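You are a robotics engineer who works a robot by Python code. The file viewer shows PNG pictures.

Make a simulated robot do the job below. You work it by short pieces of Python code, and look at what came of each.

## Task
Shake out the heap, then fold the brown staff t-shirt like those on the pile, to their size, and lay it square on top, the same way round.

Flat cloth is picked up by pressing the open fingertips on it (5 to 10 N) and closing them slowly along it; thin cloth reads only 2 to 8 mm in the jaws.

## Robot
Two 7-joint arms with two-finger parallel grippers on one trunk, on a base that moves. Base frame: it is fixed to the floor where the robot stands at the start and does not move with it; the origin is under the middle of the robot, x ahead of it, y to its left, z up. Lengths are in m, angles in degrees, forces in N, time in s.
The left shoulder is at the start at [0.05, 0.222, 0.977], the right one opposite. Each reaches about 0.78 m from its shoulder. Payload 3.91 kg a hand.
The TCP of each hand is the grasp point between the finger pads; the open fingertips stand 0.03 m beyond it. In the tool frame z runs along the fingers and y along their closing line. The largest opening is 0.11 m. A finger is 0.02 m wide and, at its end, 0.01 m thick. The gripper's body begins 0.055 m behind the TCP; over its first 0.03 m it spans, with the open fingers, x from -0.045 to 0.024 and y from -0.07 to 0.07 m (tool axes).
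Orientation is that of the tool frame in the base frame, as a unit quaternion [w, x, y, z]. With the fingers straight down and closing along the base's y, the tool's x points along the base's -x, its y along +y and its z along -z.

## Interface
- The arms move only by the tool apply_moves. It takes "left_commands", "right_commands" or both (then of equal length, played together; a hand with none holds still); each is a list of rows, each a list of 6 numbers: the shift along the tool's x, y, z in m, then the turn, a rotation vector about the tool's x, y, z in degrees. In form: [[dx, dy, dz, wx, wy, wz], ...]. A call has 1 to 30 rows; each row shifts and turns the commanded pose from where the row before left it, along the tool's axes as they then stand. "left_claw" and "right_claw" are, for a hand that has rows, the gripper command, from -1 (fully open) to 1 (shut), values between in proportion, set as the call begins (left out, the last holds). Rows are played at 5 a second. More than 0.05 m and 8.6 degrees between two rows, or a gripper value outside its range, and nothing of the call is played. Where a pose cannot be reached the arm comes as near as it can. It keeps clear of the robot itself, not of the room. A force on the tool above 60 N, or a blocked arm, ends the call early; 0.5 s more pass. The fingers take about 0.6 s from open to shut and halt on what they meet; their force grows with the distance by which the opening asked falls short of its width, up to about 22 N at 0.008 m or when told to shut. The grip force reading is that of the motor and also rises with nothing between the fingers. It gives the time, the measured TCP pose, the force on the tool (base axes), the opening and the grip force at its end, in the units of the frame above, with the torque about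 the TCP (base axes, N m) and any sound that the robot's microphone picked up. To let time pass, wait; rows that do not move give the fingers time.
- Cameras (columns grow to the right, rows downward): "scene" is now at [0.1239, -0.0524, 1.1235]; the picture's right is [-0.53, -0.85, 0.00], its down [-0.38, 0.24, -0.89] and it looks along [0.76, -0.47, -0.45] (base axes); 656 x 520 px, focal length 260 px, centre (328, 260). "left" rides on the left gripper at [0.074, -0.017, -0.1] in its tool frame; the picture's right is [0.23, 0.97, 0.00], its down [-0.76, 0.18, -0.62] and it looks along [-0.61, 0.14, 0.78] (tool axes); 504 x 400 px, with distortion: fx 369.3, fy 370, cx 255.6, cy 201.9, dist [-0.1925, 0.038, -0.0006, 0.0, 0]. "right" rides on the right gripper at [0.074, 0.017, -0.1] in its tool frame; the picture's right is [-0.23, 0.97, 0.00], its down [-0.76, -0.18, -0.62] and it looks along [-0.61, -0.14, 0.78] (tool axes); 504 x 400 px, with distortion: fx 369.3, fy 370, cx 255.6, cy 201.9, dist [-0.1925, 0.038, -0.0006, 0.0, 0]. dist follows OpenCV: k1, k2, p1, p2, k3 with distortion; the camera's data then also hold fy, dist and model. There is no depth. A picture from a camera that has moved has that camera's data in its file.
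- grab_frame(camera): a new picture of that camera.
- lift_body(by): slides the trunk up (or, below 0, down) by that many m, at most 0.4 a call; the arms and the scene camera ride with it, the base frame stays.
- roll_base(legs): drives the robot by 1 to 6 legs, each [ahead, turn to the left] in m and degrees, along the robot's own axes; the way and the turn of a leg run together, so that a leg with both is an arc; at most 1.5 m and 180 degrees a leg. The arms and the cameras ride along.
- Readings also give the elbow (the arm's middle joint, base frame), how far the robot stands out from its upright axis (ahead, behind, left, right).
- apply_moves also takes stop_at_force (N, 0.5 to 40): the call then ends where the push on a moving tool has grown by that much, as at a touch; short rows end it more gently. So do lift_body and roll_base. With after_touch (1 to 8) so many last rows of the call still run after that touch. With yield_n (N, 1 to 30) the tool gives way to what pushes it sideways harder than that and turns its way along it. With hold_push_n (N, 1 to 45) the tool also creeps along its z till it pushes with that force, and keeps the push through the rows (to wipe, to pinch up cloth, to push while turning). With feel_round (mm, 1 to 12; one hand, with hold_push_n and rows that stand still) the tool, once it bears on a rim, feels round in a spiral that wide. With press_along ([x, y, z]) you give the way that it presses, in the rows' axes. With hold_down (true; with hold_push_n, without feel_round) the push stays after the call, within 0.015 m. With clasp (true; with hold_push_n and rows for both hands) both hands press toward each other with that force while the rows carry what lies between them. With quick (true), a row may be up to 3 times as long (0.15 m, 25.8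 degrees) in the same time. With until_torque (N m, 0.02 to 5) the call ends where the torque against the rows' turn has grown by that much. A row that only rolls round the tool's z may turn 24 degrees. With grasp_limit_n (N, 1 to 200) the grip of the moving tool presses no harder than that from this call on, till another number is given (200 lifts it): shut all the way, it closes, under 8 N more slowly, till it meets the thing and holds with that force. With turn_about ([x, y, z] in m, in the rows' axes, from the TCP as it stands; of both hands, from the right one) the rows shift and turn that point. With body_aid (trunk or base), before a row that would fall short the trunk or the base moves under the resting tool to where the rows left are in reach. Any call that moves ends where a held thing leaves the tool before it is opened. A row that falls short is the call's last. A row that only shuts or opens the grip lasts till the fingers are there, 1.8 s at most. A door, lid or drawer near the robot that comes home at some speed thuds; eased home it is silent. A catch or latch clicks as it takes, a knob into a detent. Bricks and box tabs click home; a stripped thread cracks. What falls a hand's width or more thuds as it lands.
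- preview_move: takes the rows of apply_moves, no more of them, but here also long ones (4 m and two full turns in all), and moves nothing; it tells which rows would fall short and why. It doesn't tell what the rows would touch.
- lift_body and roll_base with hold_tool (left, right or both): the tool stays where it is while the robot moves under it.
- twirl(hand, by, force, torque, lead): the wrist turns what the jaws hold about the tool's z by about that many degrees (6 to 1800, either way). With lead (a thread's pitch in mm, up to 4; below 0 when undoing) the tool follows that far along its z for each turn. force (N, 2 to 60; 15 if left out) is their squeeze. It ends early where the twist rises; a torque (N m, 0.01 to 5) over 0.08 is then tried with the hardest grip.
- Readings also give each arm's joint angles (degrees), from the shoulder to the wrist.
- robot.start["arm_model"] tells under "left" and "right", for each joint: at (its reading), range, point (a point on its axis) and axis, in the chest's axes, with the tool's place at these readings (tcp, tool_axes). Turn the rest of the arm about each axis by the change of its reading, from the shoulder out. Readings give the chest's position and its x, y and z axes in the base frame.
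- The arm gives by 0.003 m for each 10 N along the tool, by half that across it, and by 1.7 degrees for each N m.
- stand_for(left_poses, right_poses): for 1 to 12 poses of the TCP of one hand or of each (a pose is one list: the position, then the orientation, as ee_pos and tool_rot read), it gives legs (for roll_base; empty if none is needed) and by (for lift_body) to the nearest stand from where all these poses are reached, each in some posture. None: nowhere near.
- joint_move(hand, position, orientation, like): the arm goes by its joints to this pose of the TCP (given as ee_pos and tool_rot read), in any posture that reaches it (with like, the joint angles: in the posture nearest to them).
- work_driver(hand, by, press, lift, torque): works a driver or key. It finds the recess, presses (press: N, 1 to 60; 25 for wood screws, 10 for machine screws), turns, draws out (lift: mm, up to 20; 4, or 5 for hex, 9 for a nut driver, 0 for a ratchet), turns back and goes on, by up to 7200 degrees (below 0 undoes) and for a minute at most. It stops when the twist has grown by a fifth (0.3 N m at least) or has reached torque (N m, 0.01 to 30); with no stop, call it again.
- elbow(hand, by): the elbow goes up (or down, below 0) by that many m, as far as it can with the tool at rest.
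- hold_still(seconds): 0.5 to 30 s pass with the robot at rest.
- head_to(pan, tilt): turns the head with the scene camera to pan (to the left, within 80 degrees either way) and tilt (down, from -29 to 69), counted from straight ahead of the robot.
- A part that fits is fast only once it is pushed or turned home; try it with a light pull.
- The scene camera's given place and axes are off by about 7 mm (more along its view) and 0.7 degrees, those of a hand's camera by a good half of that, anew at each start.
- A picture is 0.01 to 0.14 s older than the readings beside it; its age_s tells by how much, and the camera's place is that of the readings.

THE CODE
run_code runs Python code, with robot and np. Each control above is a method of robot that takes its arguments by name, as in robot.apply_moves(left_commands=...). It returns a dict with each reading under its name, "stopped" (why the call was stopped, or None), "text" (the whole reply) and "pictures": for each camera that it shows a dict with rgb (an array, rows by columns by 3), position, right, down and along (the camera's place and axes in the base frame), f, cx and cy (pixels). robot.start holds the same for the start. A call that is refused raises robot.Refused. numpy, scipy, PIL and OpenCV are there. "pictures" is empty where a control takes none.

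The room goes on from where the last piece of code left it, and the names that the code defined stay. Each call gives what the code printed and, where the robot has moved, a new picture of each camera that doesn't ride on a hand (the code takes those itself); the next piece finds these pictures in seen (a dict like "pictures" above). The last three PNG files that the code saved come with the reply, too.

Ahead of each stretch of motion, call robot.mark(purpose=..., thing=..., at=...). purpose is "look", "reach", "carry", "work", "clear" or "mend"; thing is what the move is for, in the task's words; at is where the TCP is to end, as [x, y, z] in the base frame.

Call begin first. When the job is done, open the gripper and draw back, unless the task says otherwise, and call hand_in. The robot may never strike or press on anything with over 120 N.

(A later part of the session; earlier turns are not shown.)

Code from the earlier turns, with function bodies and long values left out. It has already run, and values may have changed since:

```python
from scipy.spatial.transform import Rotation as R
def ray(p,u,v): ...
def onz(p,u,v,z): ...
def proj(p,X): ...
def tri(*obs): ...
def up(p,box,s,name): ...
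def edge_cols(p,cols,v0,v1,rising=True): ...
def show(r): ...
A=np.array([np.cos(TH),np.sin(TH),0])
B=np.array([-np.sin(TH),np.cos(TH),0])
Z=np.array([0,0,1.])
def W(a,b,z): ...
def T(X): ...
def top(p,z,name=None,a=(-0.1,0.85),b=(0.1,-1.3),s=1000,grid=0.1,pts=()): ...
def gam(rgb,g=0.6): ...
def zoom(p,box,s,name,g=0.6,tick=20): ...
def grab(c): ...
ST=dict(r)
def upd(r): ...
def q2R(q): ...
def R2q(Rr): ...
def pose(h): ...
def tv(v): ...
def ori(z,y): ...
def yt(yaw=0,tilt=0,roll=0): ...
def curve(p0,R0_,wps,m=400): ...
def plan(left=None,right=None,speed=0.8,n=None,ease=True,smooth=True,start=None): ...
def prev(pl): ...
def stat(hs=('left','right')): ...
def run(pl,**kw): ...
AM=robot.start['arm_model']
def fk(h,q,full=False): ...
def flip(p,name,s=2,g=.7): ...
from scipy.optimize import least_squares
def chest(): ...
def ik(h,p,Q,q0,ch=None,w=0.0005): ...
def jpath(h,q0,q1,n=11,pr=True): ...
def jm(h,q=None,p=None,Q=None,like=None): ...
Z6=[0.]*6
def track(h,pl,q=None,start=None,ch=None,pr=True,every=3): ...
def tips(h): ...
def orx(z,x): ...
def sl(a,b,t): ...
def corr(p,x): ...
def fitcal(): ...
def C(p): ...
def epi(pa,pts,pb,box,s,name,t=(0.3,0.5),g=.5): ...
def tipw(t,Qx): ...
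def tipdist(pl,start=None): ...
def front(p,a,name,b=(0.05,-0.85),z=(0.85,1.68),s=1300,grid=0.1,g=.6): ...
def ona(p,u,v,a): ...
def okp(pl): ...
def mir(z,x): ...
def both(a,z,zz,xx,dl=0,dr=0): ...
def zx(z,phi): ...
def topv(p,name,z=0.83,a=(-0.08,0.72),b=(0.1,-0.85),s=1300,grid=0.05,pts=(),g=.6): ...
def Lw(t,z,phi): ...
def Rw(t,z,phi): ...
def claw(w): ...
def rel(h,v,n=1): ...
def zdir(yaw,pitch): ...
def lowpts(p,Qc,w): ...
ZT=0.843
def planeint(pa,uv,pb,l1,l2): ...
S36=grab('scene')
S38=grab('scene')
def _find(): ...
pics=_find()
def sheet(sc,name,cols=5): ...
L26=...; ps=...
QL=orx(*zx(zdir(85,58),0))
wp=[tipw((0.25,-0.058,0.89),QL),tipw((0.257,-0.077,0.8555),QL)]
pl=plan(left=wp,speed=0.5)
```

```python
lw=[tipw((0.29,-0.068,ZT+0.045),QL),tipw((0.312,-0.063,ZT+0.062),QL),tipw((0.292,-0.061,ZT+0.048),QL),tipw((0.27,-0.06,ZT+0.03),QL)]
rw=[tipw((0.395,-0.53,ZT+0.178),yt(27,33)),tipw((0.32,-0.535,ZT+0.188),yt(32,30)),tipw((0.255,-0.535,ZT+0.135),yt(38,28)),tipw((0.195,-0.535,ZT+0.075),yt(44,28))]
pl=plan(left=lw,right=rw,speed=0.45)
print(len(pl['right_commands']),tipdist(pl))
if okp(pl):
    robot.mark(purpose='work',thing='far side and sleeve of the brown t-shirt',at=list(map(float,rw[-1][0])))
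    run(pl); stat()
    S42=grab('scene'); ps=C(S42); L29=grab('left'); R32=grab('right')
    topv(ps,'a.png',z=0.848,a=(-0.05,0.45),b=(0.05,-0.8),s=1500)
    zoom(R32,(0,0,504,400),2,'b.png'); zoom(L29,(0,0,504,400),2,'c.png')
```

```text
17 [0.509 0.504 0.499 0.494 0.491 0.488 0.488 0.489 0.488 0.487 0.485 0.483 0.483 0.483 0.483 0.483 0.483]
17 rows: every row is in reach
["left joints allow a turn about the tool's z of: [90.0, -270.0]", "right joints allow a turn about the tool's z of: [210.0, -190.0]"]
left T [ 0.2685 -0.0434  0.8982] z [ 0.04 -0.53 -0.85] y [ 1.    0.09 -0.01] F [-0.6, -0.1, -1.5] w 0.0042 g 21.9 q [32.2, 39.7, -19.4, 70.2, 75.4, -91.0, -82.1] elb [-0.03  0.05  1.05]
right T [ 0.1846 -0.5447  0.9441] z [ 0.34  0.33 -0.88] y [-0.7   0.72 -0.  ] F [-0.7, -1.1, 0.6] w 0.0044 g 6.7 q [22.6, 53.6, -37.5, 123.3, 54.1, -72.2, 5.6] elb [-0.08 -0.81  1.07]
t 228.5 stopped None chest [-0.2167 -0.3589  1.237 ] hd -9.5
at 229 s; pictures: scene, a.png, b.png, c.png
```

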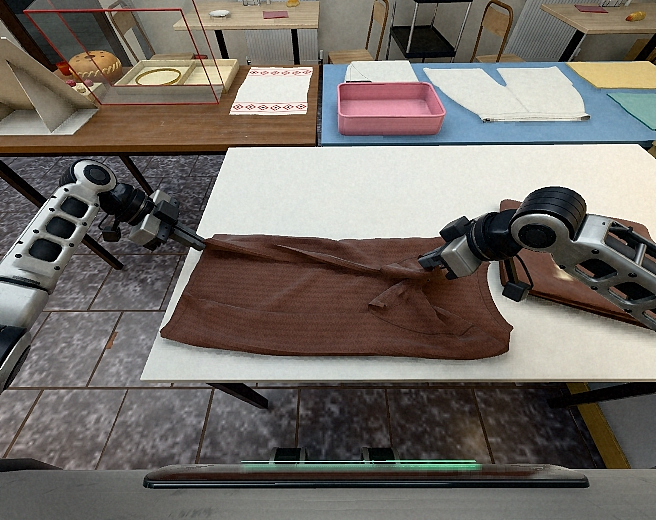

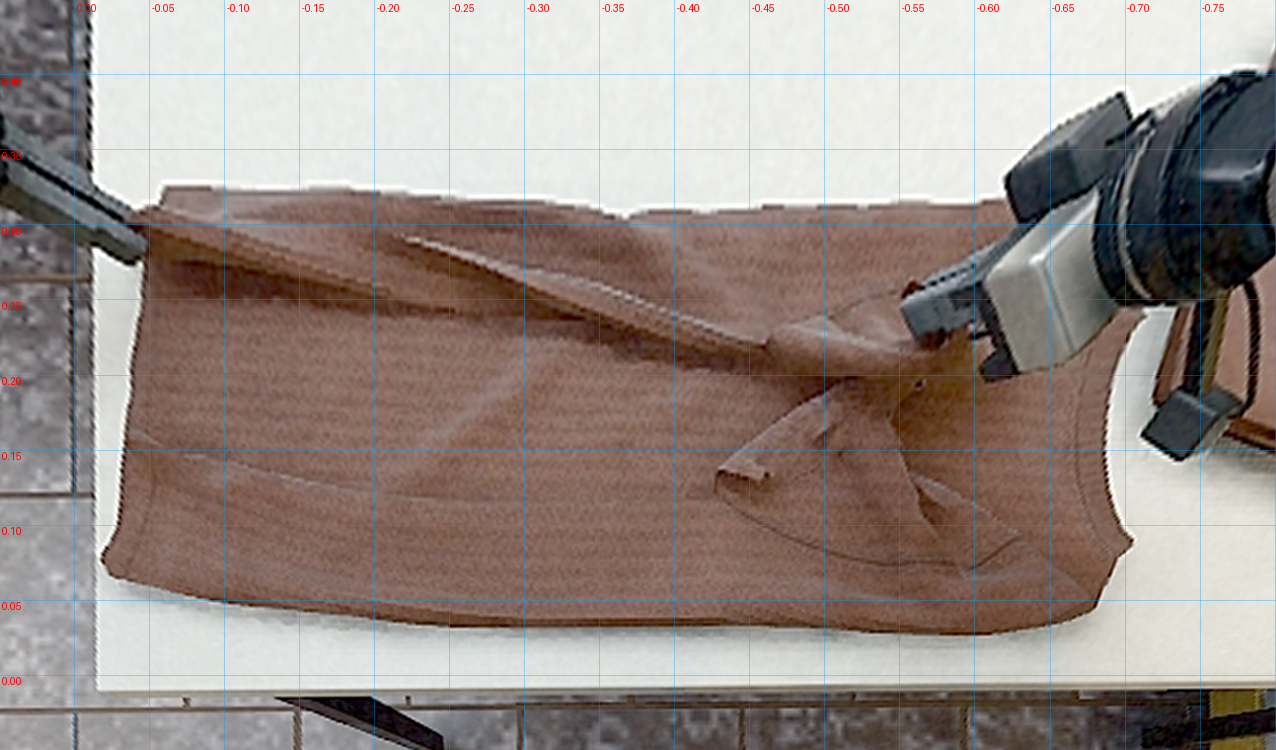

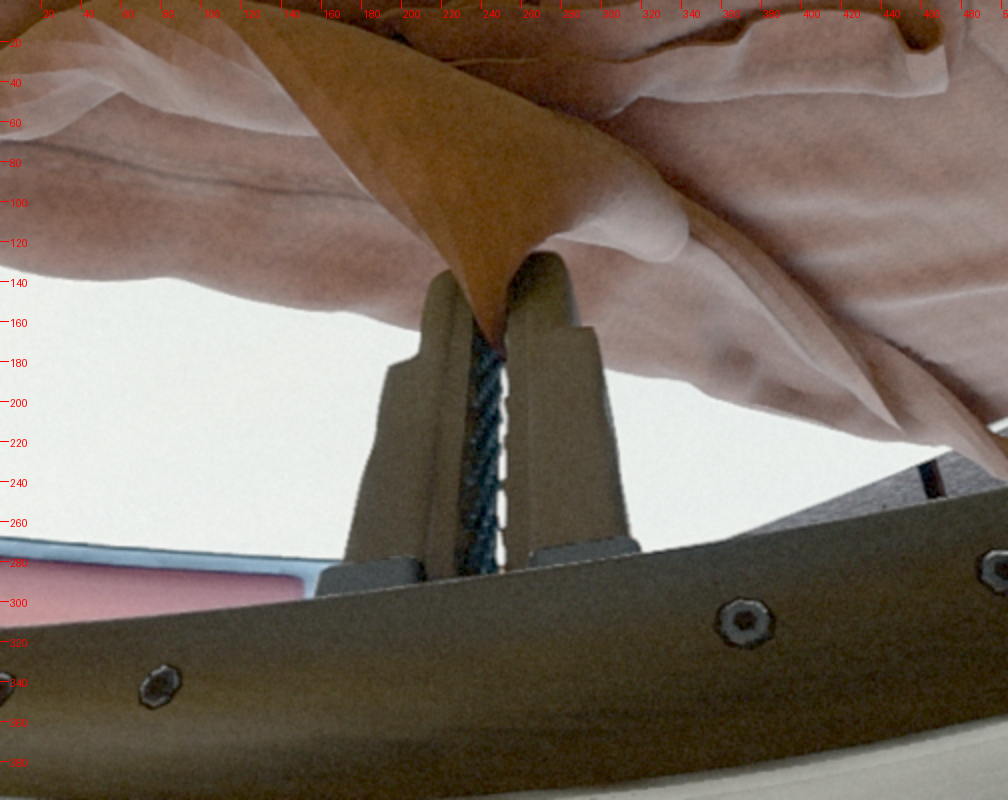

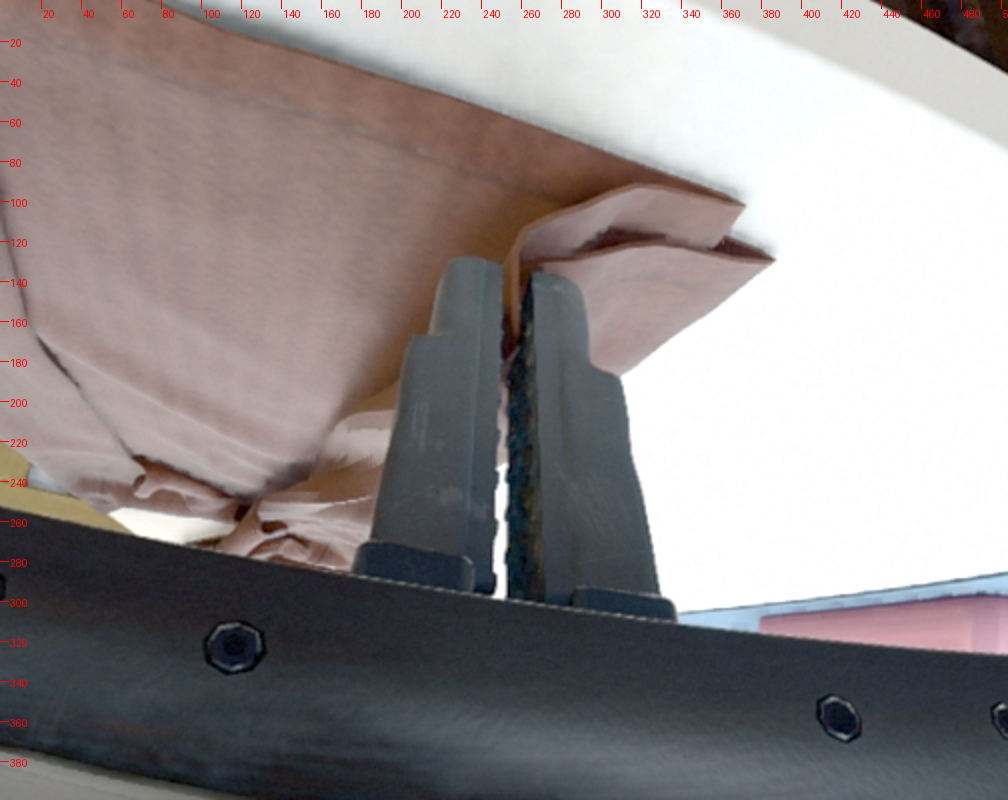

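```python
lw=[tipw((0.256,-0.059,ZT+0.022),QL),tipw((0.243,-0.058,ZT+0.0155),QL)]
rw=[tipw((0.158,-0.534,ZT+0.042),yt(49,28)),tipw((0.131,-0.533,ZT+0.022),yt(53,28))]
pl=plan(left=lw,right=rw,speed=0.35)
print(len(pl['right_commands']),tipdist(pl))
if okp(pl):
    robot.mark(purpose='work',thing='far side and sleeve of the brown t-shirt',at=list(map(float,rw[-1][0])))
    run(pl); stat()
    S43=grab('scene'); ps=C(S43); L30=grab('left'); R33=grab('right')
    topv(ps,'a.png',z=0.848,a=(-0.05,0.45),b=(0.05,-0.8),s=1500)
    zoom(R33,(0,0,504,400),2,'b.png')
```

```text
7 [0.484 0.484 0.485 0.485 0.487 0.488 0.488]
7 rows: every row is in reach
["left joints allow a turn about the tool's z of: [90.0, -270.0]", "right joints allow a turn about the tool's z of: [220.0, -180.0]"]
left T [ 0.2419 -0.0423  0.8836] z [ 0.04 -0.53 -0.85] y [1.   0.08 0.  ] F [0.3, 0.6, -2.2] w 0.0042 g 21.9 q [25.2, 42.0, -17.3, 76.2, 76.8, -88.7, -82.0] elb [-0.06  0.06  1.04]
right T [ 0.123  -0.5446  0.892 ] z [ 0.28  0.38 -0.88] y [-0.8  0.6  0. ] F [1.1, -0.7, 1.2] w 0.0044 g 5.9 q [10.4, 60.0, -40.4, 127.1, 51.0, -60.0, -1.6] elb [-0.12 -0.83  1.08]
t 230.5 stopped None chest [-0.2166 -0.359   1.237 ] hd -9.5
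at 231 s; pictures: scene, a.png, b.png
```

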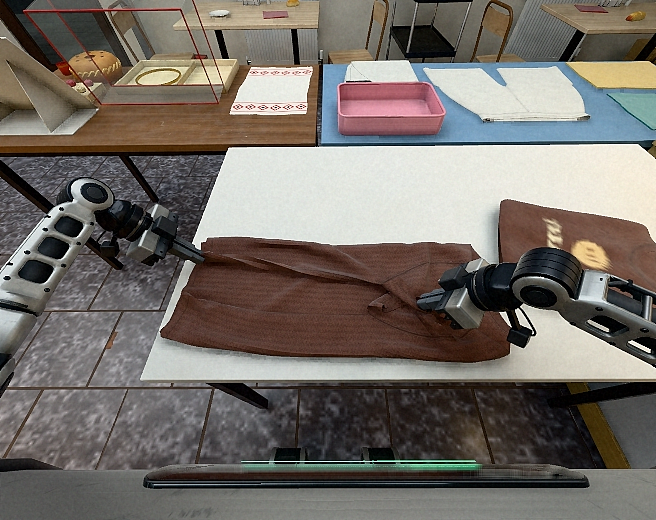

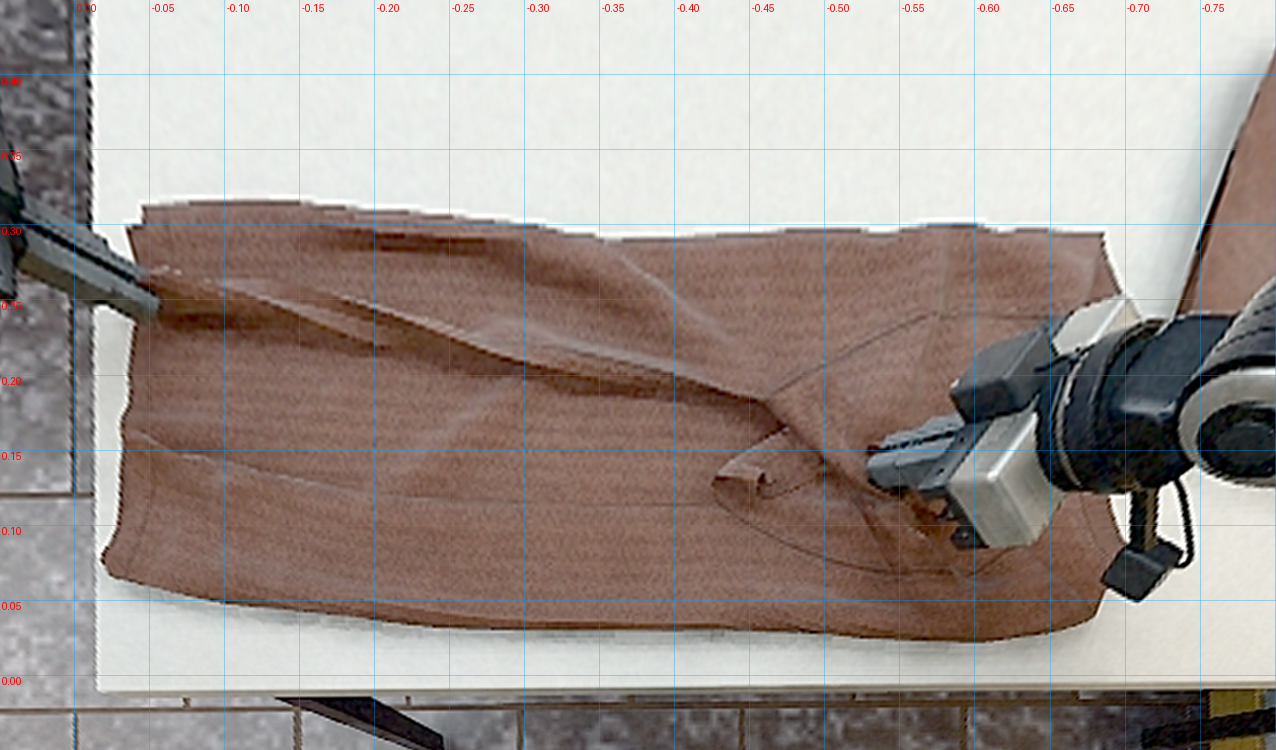

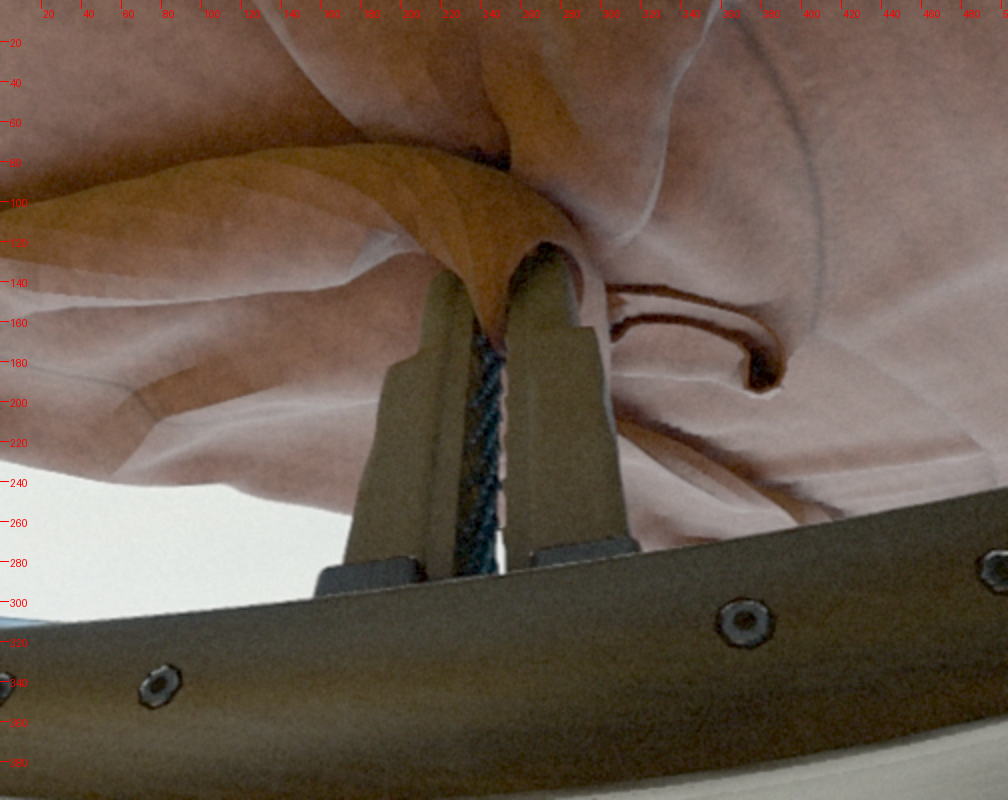

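```python
pR,QR=pose('right'); pL,QLc=pose('left')
rw=[(pR-QR.apply([0,0,0.045]),QR),tipw((0.085,-0.63,ZT+0.11),yt(30,14)),tipw((0.058,-0.68,ZT+0.115),yt(5,3))]
lw=[(pL-QLc.apply([0,0,0.045]),QLc),tipw((0.25,-0.045,ZT+0.11),yt(-68,27)),tipw((0.26,-0.08,ZT+0.15),yt(-50,22))]
print([ (QL.inv()*yt(-85,32)).magnitude()*57.3])
pl=plan(left=lw,right=rw,speed=0.7)
print(len(pl['right_commands']))
track('right',pl); track('left',pl)
if okp(pl):
    robot.mark(purpose='clear',thing='far side and sleeve of the brown t-shirt',at=list(map(float,rw[-1][0])))
    run({'left_commands':[Z6]*2,'right_commands':[Z6]*2},left_claw=claw(0.028),right_claw=claw(0.03))
    run(pl); stat()
    S44=grab('scene'); ps=C(S44); L31=grab('left'); R34=grab('right')
    topv(ps,'a.png',z=0.848,a=(-0.05,0.45),b=(0.05,-0.8),s=1500)
    zoom(R34,(0,0,504,400),2,'b.png'); zoom(L31,(0,0,504,400),2,'c.png')
```

```text
[1.0579411209032233e-14]
13
0 [ 10.  63. -39. 129.  53. -60.  -1.] 0.0 0.0 [-0.12 -0.84  1.09]
3 [ 10.  76. -32. 139.  61. -63.  11.] 0.0 0.0 [-0.13 -0.87  1.16]
6 [ -7.  82. -10. 142.  67. -73.  23.] 0.0 0.0 [-0.15 -0.87  1.19]
9 [ -5.  98. -15. 141.  75. -65.  39.] 0.0 0.0 [-0.14 -0.88  1.27]
12 [ -4. 101. -16. 139.  79. -67.  46.] 0.0 0.0 [-0.14 -0.87  1.29]
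0 [ 26.  43. -17.  76.  78. -90. -82.] 0.0 0.0 [-0.06  0.06  1.05]
3 [ 27.  47. -14.  84.  79. -93. -71.] 0.0 0.0 [-0.06  0.08  1.06]
6 [ 27.  48. -13.  93.  75. -93. -54.] 0.0 0.0 [-0.06  0.08  1.07]
9 [ 30.  47. -14.  99.  70. -96. -36.] 0.0 0.0 [-0.05  0.08  1.07]
12 [ 33.  45. -16. 103.  65. -99. -23.] 0.0 0.0 [-0.04  0.07  1.07]
13 rows: every row is in reach
["left joints allow a turn about the tool's z of: [90.0, -270.0]", "right joints allow a turn about the tool's z of: [220.0, -180.0]"]
["left joints allow a turn about the tool's z of: [150.0, -200.0]", "right joints allow a turn about the tool's z of: [120.0, -220.0]"]
left T [ 0.2532 -0.0715  1.021 ] z [ 0.24 -0.29 -0.93] y [ 0.76  0.65 -0.  ] F [1.5, 0.3, -0.7] w 0.0282 g 0.1 q [33.2, 45.4, -16.7, 103.1, 65.7, -98.5, -22.9] elb [-0.04  0.07  1.07]
right T [ 0.0563 -0.6803  0.9881] z [ 0.05  0.   -1.  ] y [-0.08  1.   -0.  ] F [-0.4, 2.1, -0.5] w 0.0304 g 0.1 q [10.0, 94.7, -27.5, 139.3, 77.3, -73.1, 45.2] elb [-0.15 -0.88  1.25]
t 239.1 stopped None chest [-0.2165 -0.3591  1.237 ] hd -9.5
at 239 s; pictures: scene, a.png, b.png, c.png
```

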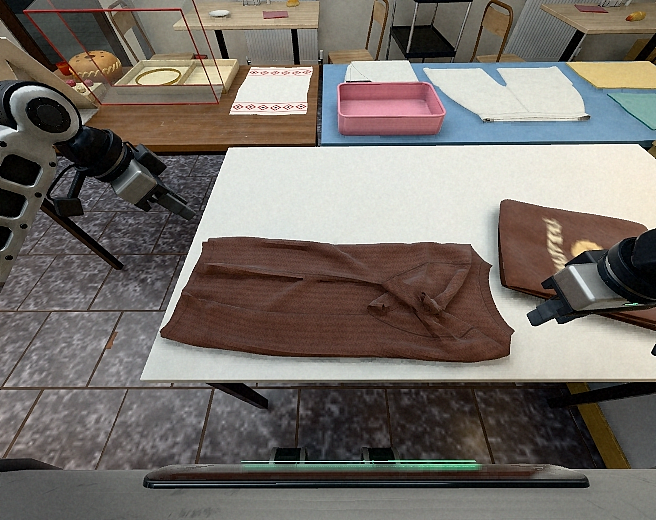

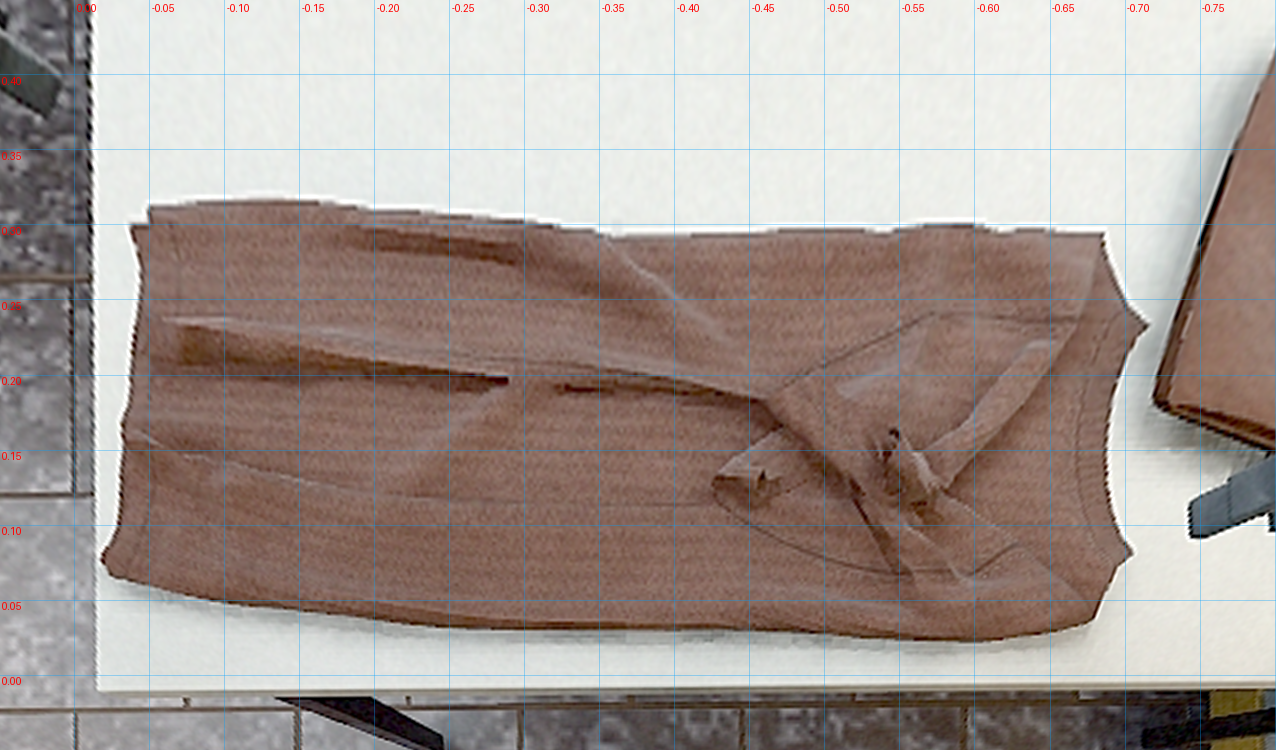

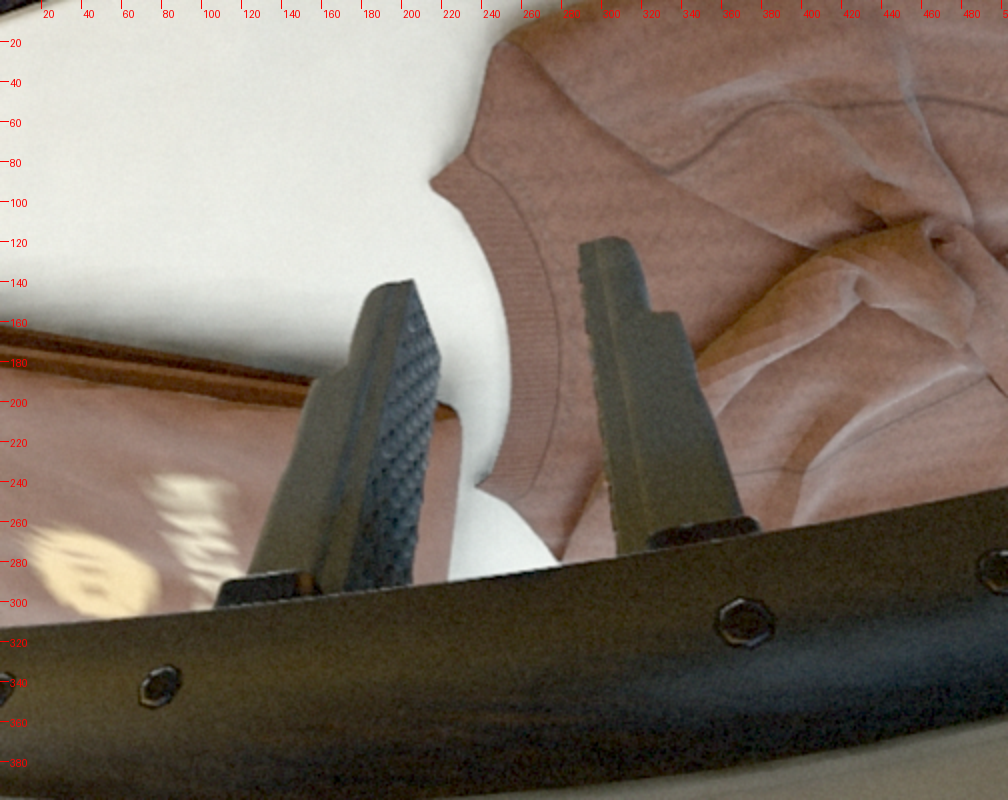

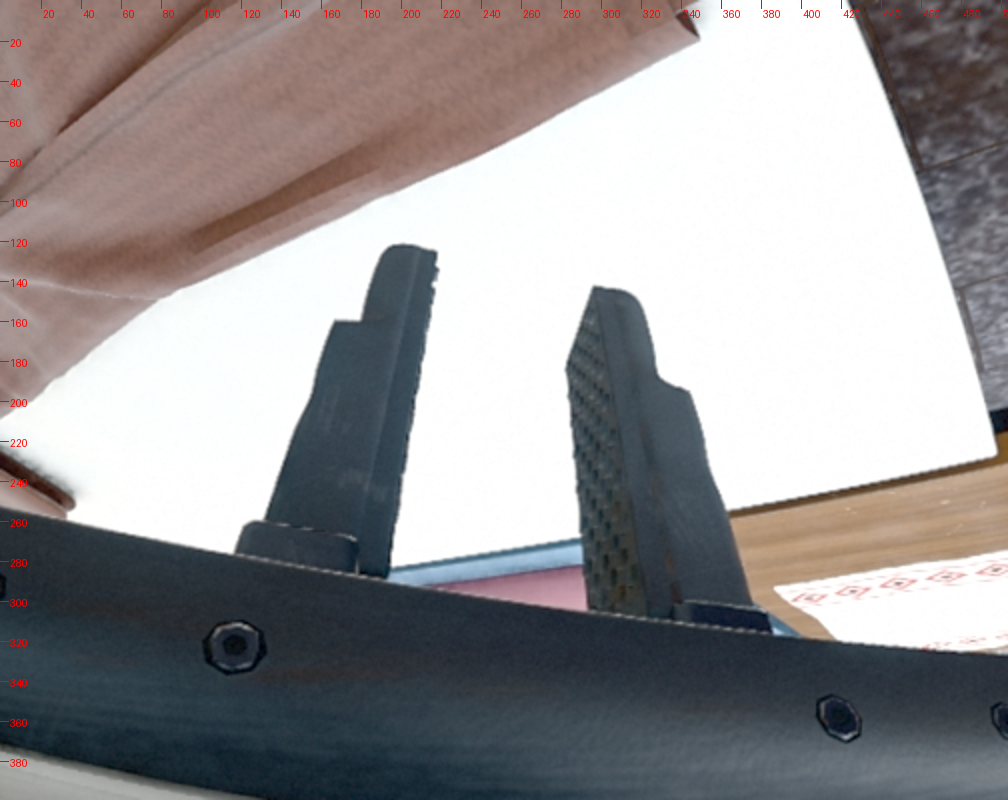

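```python
print(ST['stands out'],ST['trunk travel left (down, up)'],ST['robot x, y, heading'], T([0,0,0]))
def chp(a,b,hd,z=1.237):
    "chest pose for a base at table (a,b), heading hd relative to the table"
    f=tv((np.cos(np.radians(hd)),np.sin(np.radians(hd)),0)); l=np.cross(Z,f)
    return W(a,b,z),np.stack([f,l,Z],1)
print(chest(),chp(-0.2165,-0.359,0.5))
def segd(p1,q1,p2,q2):
    d1=q1-p1;d2=q2-p2;r=p1-p2;a=d1@d1;e=d2@d2;f=d2@r
    if a<1e-9 and e<1e-9: return np.linalg.norm(r)
    if a<1e-9: s=0;t=min(max(f/e,0),1)
    else:
        c=d1@r
        if e<1e-9: t=0;s=min(max(-c/a,0),1)
        else:
            b=d1@d2;den=a*e-b*b; s=min(max((b*f-c*e)/den,0),1) if den>1e-12 else 0
            t=(b*s+f)/e
            if t<0: t=0;s=min(max(-c/a,0),1)
            elif t>1: t=1;s=min(max((b-c)/a,0),1)
    return np.linalg.norm(p1+d1*s-p2-d2*t)
def caps(h,q):
    P,M,pts=fk(h,q,True); sg=-1 if h=='left' else 1
    t=lambda v:P+M@np.array(v)
    return [('up',pts[1],pts[3],0.06),('fore',pts[3],pts[5],0.05),('wrist',pts[5],t([0,0,-0.11]),0.055),('body',t([-0.01,-0.045,-0.075]),t([-0.01,0.045,-0.075]),0.037),('cam',t([0.074,sg*0.017,-0.1]),t([0.08,sg*0.017,-0.11]),0.035),('fing',t([0,0,-0.05]),t([0,0,0.03]),0.02)]
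def clear(qL,qR):
    cl,cr=caps('left',qL),caps('right',qR); best=(9,'')
    for n1,a1,b1,r1 in cl:
        for n2,a2,b2,r2 in cr:
            best=min(best,(segd(a1,b1,a2,b2)-r1-r2,'L%s-R%s'%(n1,n2)))
    tb=(9,'')
    for hh,cs in(('L',cl),('R',cr)):
        for n1,a1,b1,r1 in cs[1:]:
            for nm,a2,b2,r2 in(('chest',np.array([0.02,-0.2,0.0]),np.array([0.02,0.2,0.0]),0.09),('trunk',np.array([0,0,0.25]),np.array([0,0,-0.6]),0.12)):
                tb=min(tb,(segd(a1,b1,a2,b2)-r1-r2,hh+n1+'-'+nm))
    return (round(best[0],3),best[1]),(round(tb[0],3),tb[1])
def hq(yaw,ta=0,tb=0):
    "fingers down, rolled to yaw, then leaned so that they point ta deg toward +a and tb deg toward +b"
    v=np.array([ta,tb],float); n=np.linalg.norm(v)
    if n<1e-6: return yt(yaw,0)
    ax=np.cross(-Z,tv((v[0]/n,v[1]/n,0)))
    return R.from_rotvec(ax*np.radians(n))*yt(yaw,0)
def both(tl,Ql,tr,Qr,ch,qL,qR,pr=True):
    qL,e1,a1,el=ik('left',*tipw(tl,Ql),qL,ch); qR,e2,a2,er=ik('right',*tipw(tr,Qr),qR,ch)
    if pr: print('L',qL.round(0),round(e1,3),round(a1,1),'R',qR.round(0),round(e2,3),round(a2,1),clear(qL,qR))
    return qL,qR
qL0=np.array(ST['left_joint angles']);qR0=np.array(ST['right_joint angles'])
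for hd in (-30,-40,-50):
  for z in (1.237,1.15):
    print(hd,z); both((0.277,-0.685,ZT),hq(0,15),(0.056,-0.68,ZT),hq(0),chp(-0.2165,-0.359,hd,z),qL0,qR0)
for hd in (-20,-10,0,10):
  for bb in (-0.15,-0.25):
    print('hem',hd,bb); both((0.295,bb,ZT),hq(0,0),(0.08,bb,ZT),hq(0),chp(-0.2165,-0.359,hd,1.237),qL0,[30,40,-40,90,40,-80,40])
```

```text
[0.52, 0.29, 0.5, 0.58] [-0.479, 0.003] [0.2913, -0.0613, -9.5] [-0.5131 -0.3494  0.    ]
(array([ 0.2904, -0.061 ,  1.237 ]), array([[ 0.9863,  0.165 ,  0.    ],
       [-0.165 ,  0.9863, -0.    ],
       [-0.    ,  0.    ,  1.    ]])) (array([ 0.2904, -0.061 ,  1.237 ]), array([[ 0.9863,  0.165 ,  0.    ],
       [-0.165 ,  0.9863,  0.    ],
       [ 0.    , -0.    ,  1.    ]]))
-30 1.237
L [ 69. -21. -90.  15.  62. -66.  73.] 0.003 2.7 R [ 41.  34. -61. 103.  51. -95.  27.] 0.0 0.0 ((np.float64(0.019), 'Lcam-Rwrist'), (np.float64(0.148), 'Lfore-trunk'))
-30 1.15
L [ 67. -20. -45.  30.  20. -88.  69.] 0.0 0.0 R [  50.   35.  -58.  111.   61. -106.   32.] 0.0 0.0 ((np.float64(0.023), 'Lcam-Rwrist'), (np.float64(0.157), 'Lfore-trunk'))
-40 1.237
L [ 53.  -7. -40.  43.  13. -86.  72.] 0.0 0.0 R [ 47.  22. -67.  93.  51. -95.  21.] 0.0 0.0 ((np.float64(0.023), 'Lcam-Rwrist'), (np.float64(0.171), 'Lfore-trunk'))
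-40 1.15
L [  57.   -5.  -38.   55.   14. -100.   71.] 0.0 0.0 R [  55.   23.  -63.  101.   60. -105.   26.] 0.0 0.0 ((np.float64(0.023), 'Lcam-Rwrist'), (np.float64(0.182), 'Lfore-chest'))
-50 1.237
L [ 43.   5. -32.  62.  11. -94.  74.] 0.0 0.0 R [ 51.   9. -71.  82.  50. -94.  15.] 0.0 0.0 ((np.float64(0.023), 'Lcam-Rwrist'), (np.float64(0.183), 'Lfore-chest'))
-50 1.15
L [  48.    6.  -30.   71.   12. -108.   73.] 0.0 0.0 R [  59.   10.  -68.   90.   59. -104.   20.] 0.0 0.0 ((np.float64(0.023), 'Lcam-Rwrist'), (np.float64(0.185), 'Lfore-chest'))
hem -20 -0.15
L [  15.   41.  -11.   95.   43. -101.   31.] 0.0 0.0 R [ 40. -21. -90.  77.  39. -71.  75.] 0.025 25.3 ((np.float64(0.054), 'Lfore-Rbody'), (np.float64(0.049), 'Rfore-trunk'))
hem -20 -0.25
L [  24.   29.  -20.   93.   35. -105.   40.] 0.0 0.0 R [ 48. -21. -90.  75.  48. -91.  75.] 0.003 2.9 ((np.float64(0.032), 'Lfore-Rbody'), (np.float64(0.077), 'Rfore-trunk'))
hem -10 -0.15
L [  29.   31.  -24.   85.   39. -102.   28.] 0.0 0.0 R [ 49. -21. -90.  72.  48. -77.  83.] 0.015 15.4 ((np.float64(0.024), 'Lfore-Rbody'), (np.float64(0.084), 'Rfore-trunk'))
hem -10 -0.25
L [  34.   19.  -30.   82.   32. -104.   36.] 0.0 0.0 R [  31.  -18.  -70.   80.   24. -106.   66.] 0.0 0.0 ((np.float64(0.014), 'Lfore-Rwrist'), (np.float64(0.051), 'Rfore-trunk'))
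hem 0 -0.15
L [  40.   20.  -33.   73.   35. -100.   23.] 0.0 0.0 R [ 55. -21. -90.  67.  54. -84.  88.] 0.004 4.4 ((np.float64(-0.011), 'Lfore-Rwrist'), (np.float64(0.108), 'Rfore-trunk'))
hem 0 -0.25
L [  43.    8.  -38.   69.   30. -100.   32.] 0.0 0.0 R [  30.  -10.  -65.   88.   24. -108.   72.] 0.0 0.0 ((np.float64(0.001), 'Lfore-Rwrist'), (np.float64(0.071), 'Rfore-trunk'))
hem 10 -0.15
L [ 48.   7. -40.  58.  33. -96.  19.] 0.0 0.0 R [  34.  -20.  -62.   71.   22. -103.   77.] 0.0 0.0 ((np.float64(-0.044), 'Lfore-Rwrist'), (np.float64(0.066), 'Rfore-trunk'))
hem 10 -0.25
L [ 50.  -5. -44.  52.  30. -94.  27.] 0.0 0.0 R [  27.   -2.  -61.   97.   24. -111.   77.] 0.0 0.0 ((np.float64(-0.015), 'Lfore-Rwrist'), (np.float64(0.089), 'Rfore-trunk'))
at 239 s; pictures: none, as the robot has not moved
```

```python
def rebase(wp,ch):
    "pose meant for chest ch -> same pose relative to the present chest"
    c0,C0=chest(); c,Cm=ch; M=C0@Cm.T
    return (c0+M@(wp[0]-c),R.from_matrix(M)*wp[1])
def opt2(tl,Ql,tr,Qr,ch,qL,qR,margin=0.05):
    c,Cm=ch; tg={}
    for h,t,Qx in(('left',tl,Ql),('right',tr,Qr)):
        p,_=tipw(t,Qx); tg[h]=(Cm.T@(p-c),Cm.T@Qx.as_matrix())
    rg=np.r_[np.array(AM['left']['range']),np.array(AM['right']['range'])]; x0=np.r_[qL,qR].astype(float)
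    def f(x):
        o=[]
        for h,q in(('left',x[:7]),('right',x[7:])):
            P,M=fk(h,q); o+=list((P-tg[h][0])*30)+list(R.from_matrix(tg[h][1].T@M).as_rotvec()*3)
        cl,cr=caps('left',x[:7]),caps('right',x[7:])
        o+=[max(0,margin-(segd(a1,b1,a2,b2)-r1-r2))*1.0 for n1,a1,b1,r1 in cl[:3] for n2,a2,b2,r2 in cr[:5]]
        o+=[max(0,margin-(segd(a1,b1,a2,b2)-r1-r2))*1.0 for n1,a1,b1,r1 in cl[3:5] for n2,a2,b2,r2 in cr[:2]]
        o+=list(np.maximum(0,12-np.minimum(x-rg[:,0],rg[:,1]-x))*0.002)+list((x-x0)*0.00005)
        return np.array(o)
    s=least_squares(f,np.clip(x0,rg[:,0]+3,rg[:,1]-3),bounds=(rg[:,0]+2,rg[:,1]-2),x_scale=57,max_nfev=40)
    x=s.x; r=f(x); cc=clear(x[:7],x[7:])
    print('L',x[:7].round(0),'R',x[7:].round(0),'err',np.abs(r[[0,1,2,6,7,8]]/30).max().round(3),np.degrees(np.abs(r[[3,4,5,9,10,11]]/3).max()).round(1),float(cc[0][0]),cc[0][1],float(cc[1][0]),cc[1][1])
    return x[:7],x[7:]
for hd,bb,tl_,tr_ in ((-10,-0.25,0,0),(0,-0.2,-20,0),(-10,-0.2,-20,15),(-20,-0.3,-20,0),(-15,-0.25,-25,10),(-30,-0.33,-20,10),(-35,-0.33,-20,20)):
    print(hd,bb,tl_,tr_,end='  '); opt2((0.295,bb,ZT+0.015),hq(0,10,tl_),(0.08,bb,ZT+0.015),hq(0,0,tr_),chp(-0.2165,-0.359,hd),qL0,[30,0,-50,90,30,-100,60])
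```

```text
-10 -0.25 0 0  L [ 53.  40. -70.  94.  54. -82.  61.] R [ 54. -14. -89.  82.  54. -94.  84.] err 0.0 0.0 0.024 Lcam-Rwrist 0.095 Rcam-trunk
0 -0.2 -20 0  L [ 41.  35. -48.  85.  62. -74.  32.] R [ 56. -14. -89.  78.  56. -92.  91.] err 0.0 0.0 0.027 Lcam-Rwrist 0.12 Rfore-trunk
-10 -0.2 -20 15  L [ 19.  33. -16.  95.  51. -86.  28.] R [ 51. -13. -88.  82.  53. -80.  83.] err 0.0 0.0 0.031 Lcam-Rbody 0.102 Rcam-trunk
-20 -0.3 -20 0  L [ 14.  29. -12. 103.  42. -88.  39.] R [ 51. -14. -89.  84.  51. -96.  76.] err 0.0 0.0 0.027 Lcam-Rwrist 0.074 Rcam-trunk
-15 -0.25 -25 10  L [ 14.  32. -11.  99.  51. -84.  31.] R [ 49. -12. -86.  86.  50. -88.  78.] err 0.0 0.0 0.031 Lcam-Rbody 0.084 Rcam-trunk
-30 -0.33 -20 10  L [  5.  41. -10. 110.  47. -81.  51.] R [ 47. -11. -86.  88.  52. -90.  64.] err 0.0 0.0 0.03 Lcam-Rbody 0.063 Rcam-trunk
-35 -0.33 -20 20  L [ -1.  59. -15. 113.  56. -66.  62.] R [ 44.  -9. -83.  87.  54. -84.  55.] err 0.0 0.0 0.033 Lcam-Rbody 0.062 Rcam-trunk
at 239 s; pictures: none, as the robot has not moved
```

```python
for nm,uv in (('near corner',(248,21)),('collar seam',(233,76)),('N1',(214,91)),('N2',(238,243)),('far edge',(277,280)),('pile nl',(228,205))):
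    print(nm,T(onz(R34,*uv,0.847)).round(3),T(onz(R34,*uv,0.875)).round(3))
topv(R34,'a.png',z=0.847,a=(-0.02,0.36),b=(-0.5,-0.9),s=2400,grid=0.02)
topv(ps,'b.png',z=0.847,a=(-0.02,0.36),b=(-0.5,-0.9),s=2400,grid=0.02)
sheet([(k,pics[k]) for k in ['S%d'%i for i in range(0,15)]],'c.png')
```

```text
near corner [ 0.037 -0.68   0.847] [ 0.03  -0.679  0.875]
collar seam [ 0.072 -0.696  0.847] [ 0.06  -0.692  0.875]
N1 [ 0.08  -0.71   0.847] [ 0.068 -0.705  0.875]
N2 [ 0.234 -0.721  0.847] [ 0.204 -0.715  0.875]
far edge [ 0.299 -0.69   0.847] [ 0.261 -0.687  0.875]
pile nl [ 0.185 -0.721  0.847] [ 0.161 -0.715  0.875]
at 239 s; pictures: a.png, b.png, c.png
```

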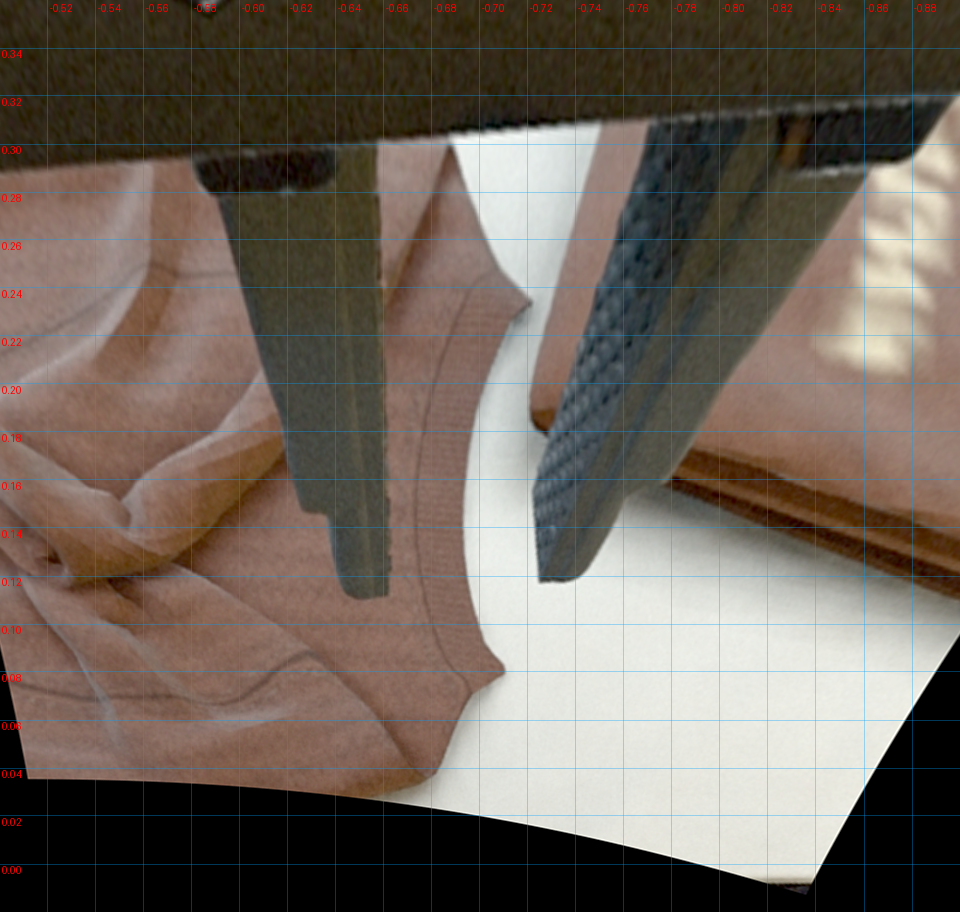

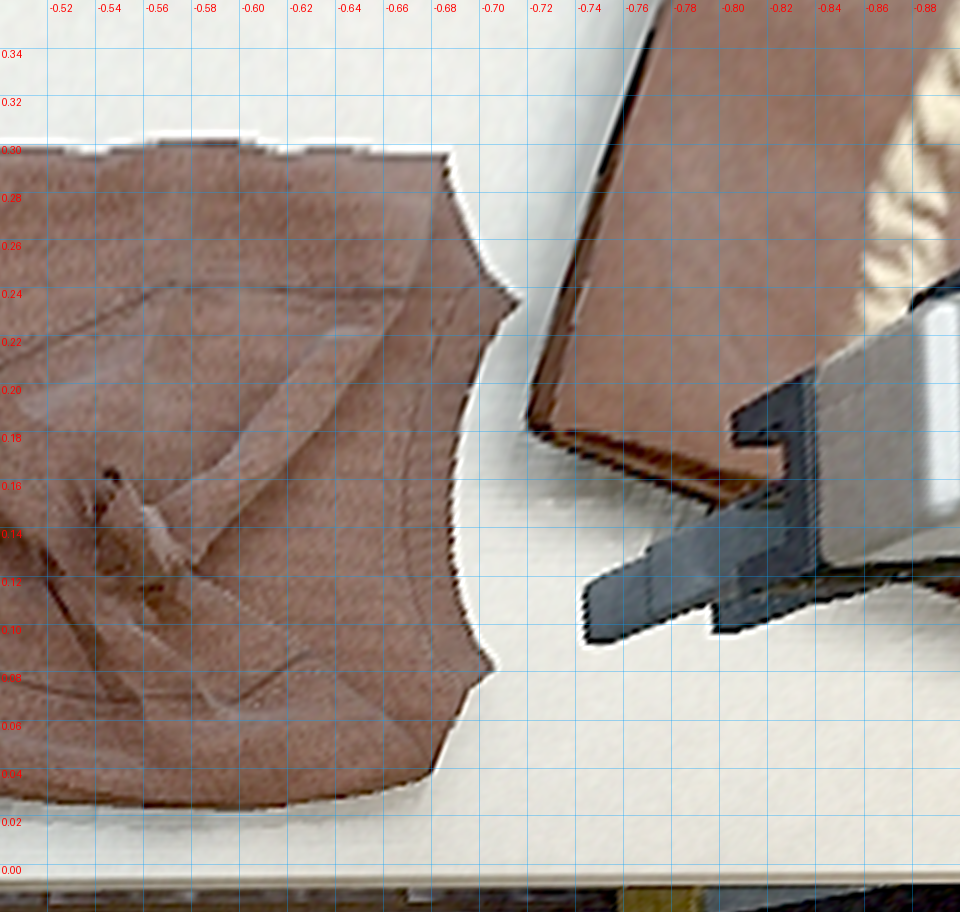

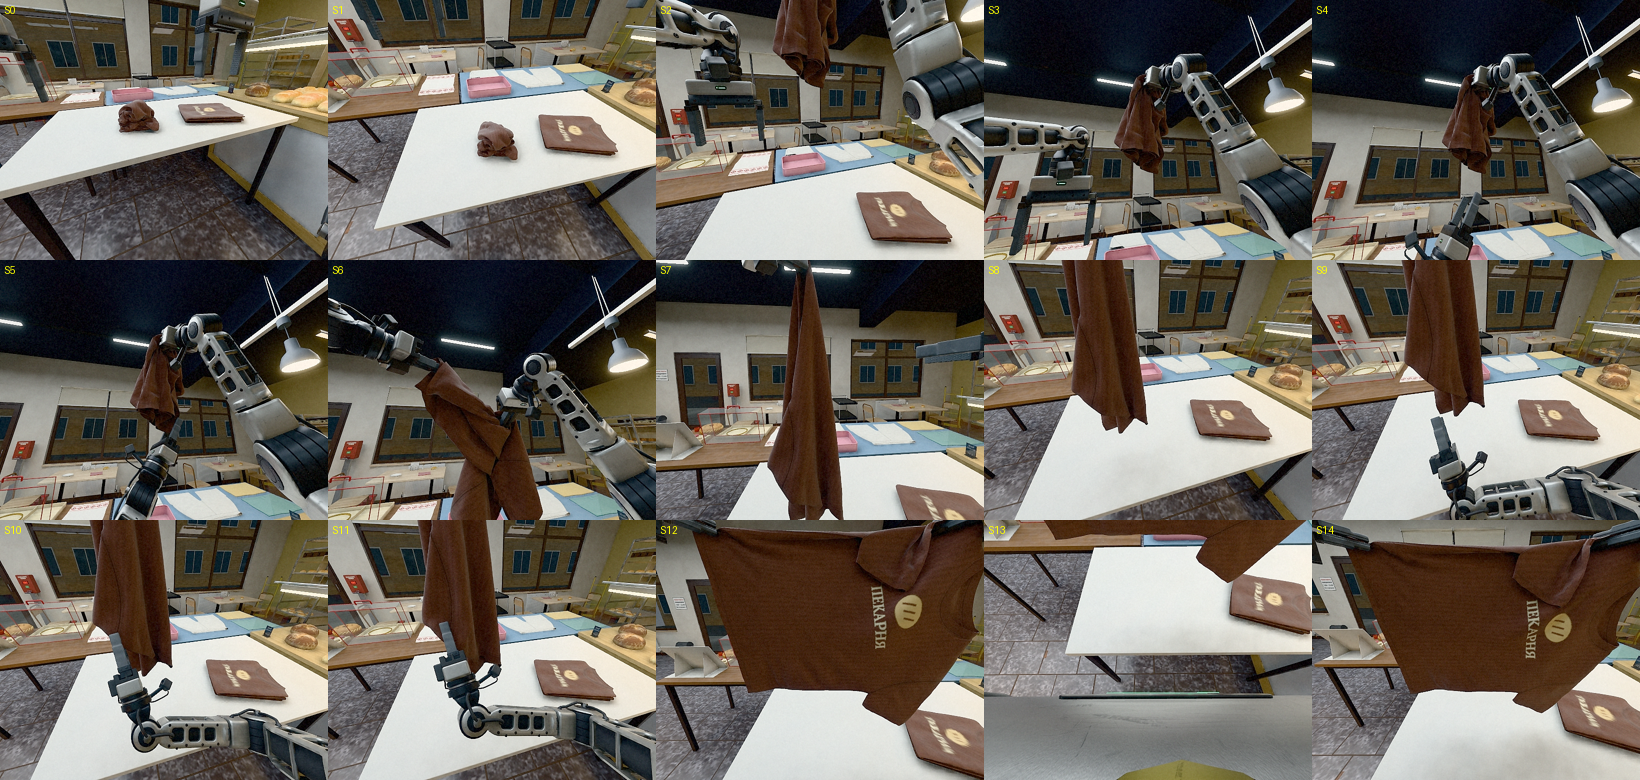

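```python
for nm in ('S3','S5','S6'):
    p=pics[nm]; o,d=ray(p,598,200); print(nm,T(o).round(2),np.array([d@A,d@B,d[2]]).round(2))
robot.mark(purpose='reach',thing='shoulders of the brown t-shirt',at=list(map(float,W(0.277,-0.685,0.873))))
r=upd(robot.roll_base(legs=[[0,-40]],hold_tool='right')); print(r['text'][-600:]); stat()
S45=grab('scene'); ps=C(S45)
topv(ps,'a.png',z=0.848,a=(-0.05,0.55),b=(0.05,-1.2),s=1100)
```

```text
S3 [-0.19 -0.38  1.46] [ 0.39 -0.85  0.36]
S5 [-0.19 -0.38  1.46] [ 0.39 -0.85  0.36]
S6 [-0.19 -0.38  1.46] [ 0.39 -0.85  0.36]
ft_elbow: [0.738, 0.075, 1.07]
right_ee_pos: [0.5006, -0.4254, 0.988]
right_tool_rot: [0.023, 0.047, 0.999, -0.004]
right_force: [-1.0, -0.5, -0.4]
right_torque: [0.03, -0.13, 0.05]
right_width: 0.0304
right_grip_force: 0.1
right_joint angles: [52.3, 21.3, -55.6, 104.5, 56.7, -111.1, 20.3]
right_elbow: [0.229, -0.479, 1.073]
trunk travel left (down, up): [-0.479, 0.003]
robot x, y, heading: [0.2908, -0.0615, -50.1]
stands out: [0.52, 0.29, 0.5, 0.38]
chest position: [0.2903, -0.0609, 1.237]
chest axes: [[0.6408, -0.7677, 0.0], [0.7677, 0.6408, 0.0], [0.0, 0.0, 1.0]]
head pan, tilt: [0.0, 55.0]
left T [ 0.327  -0.4449  1.0208] z [-0.   -0.37 -0.93] y [ 1. -0. -0.] F [0.4, -0.6, -0.5] w 0.0282 g 0.1 q [33.3, 45.5, -16.9, 103.1, 65.7, -98.4, -22.8] elb [ 0.2  -0.15  1.07]
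right T [ 0.0537 -0.6814  0.988 ] z [ 0.05 -0.   -1.  ] y [-0.08  1.   -0.01] F [-1.0, -0.5, -0.4] w 0.0304 g 0.1 q [52.3, 21.3, -55.6, 104.5, 56.7, -111.1, 20.3] elb [-0.2  -0.78  1.07]
t 245.5 stopped None chest [-0.2167 -0.359   1.237 ] hd -50.1
at 246 s; pictures: scene, a.png
```

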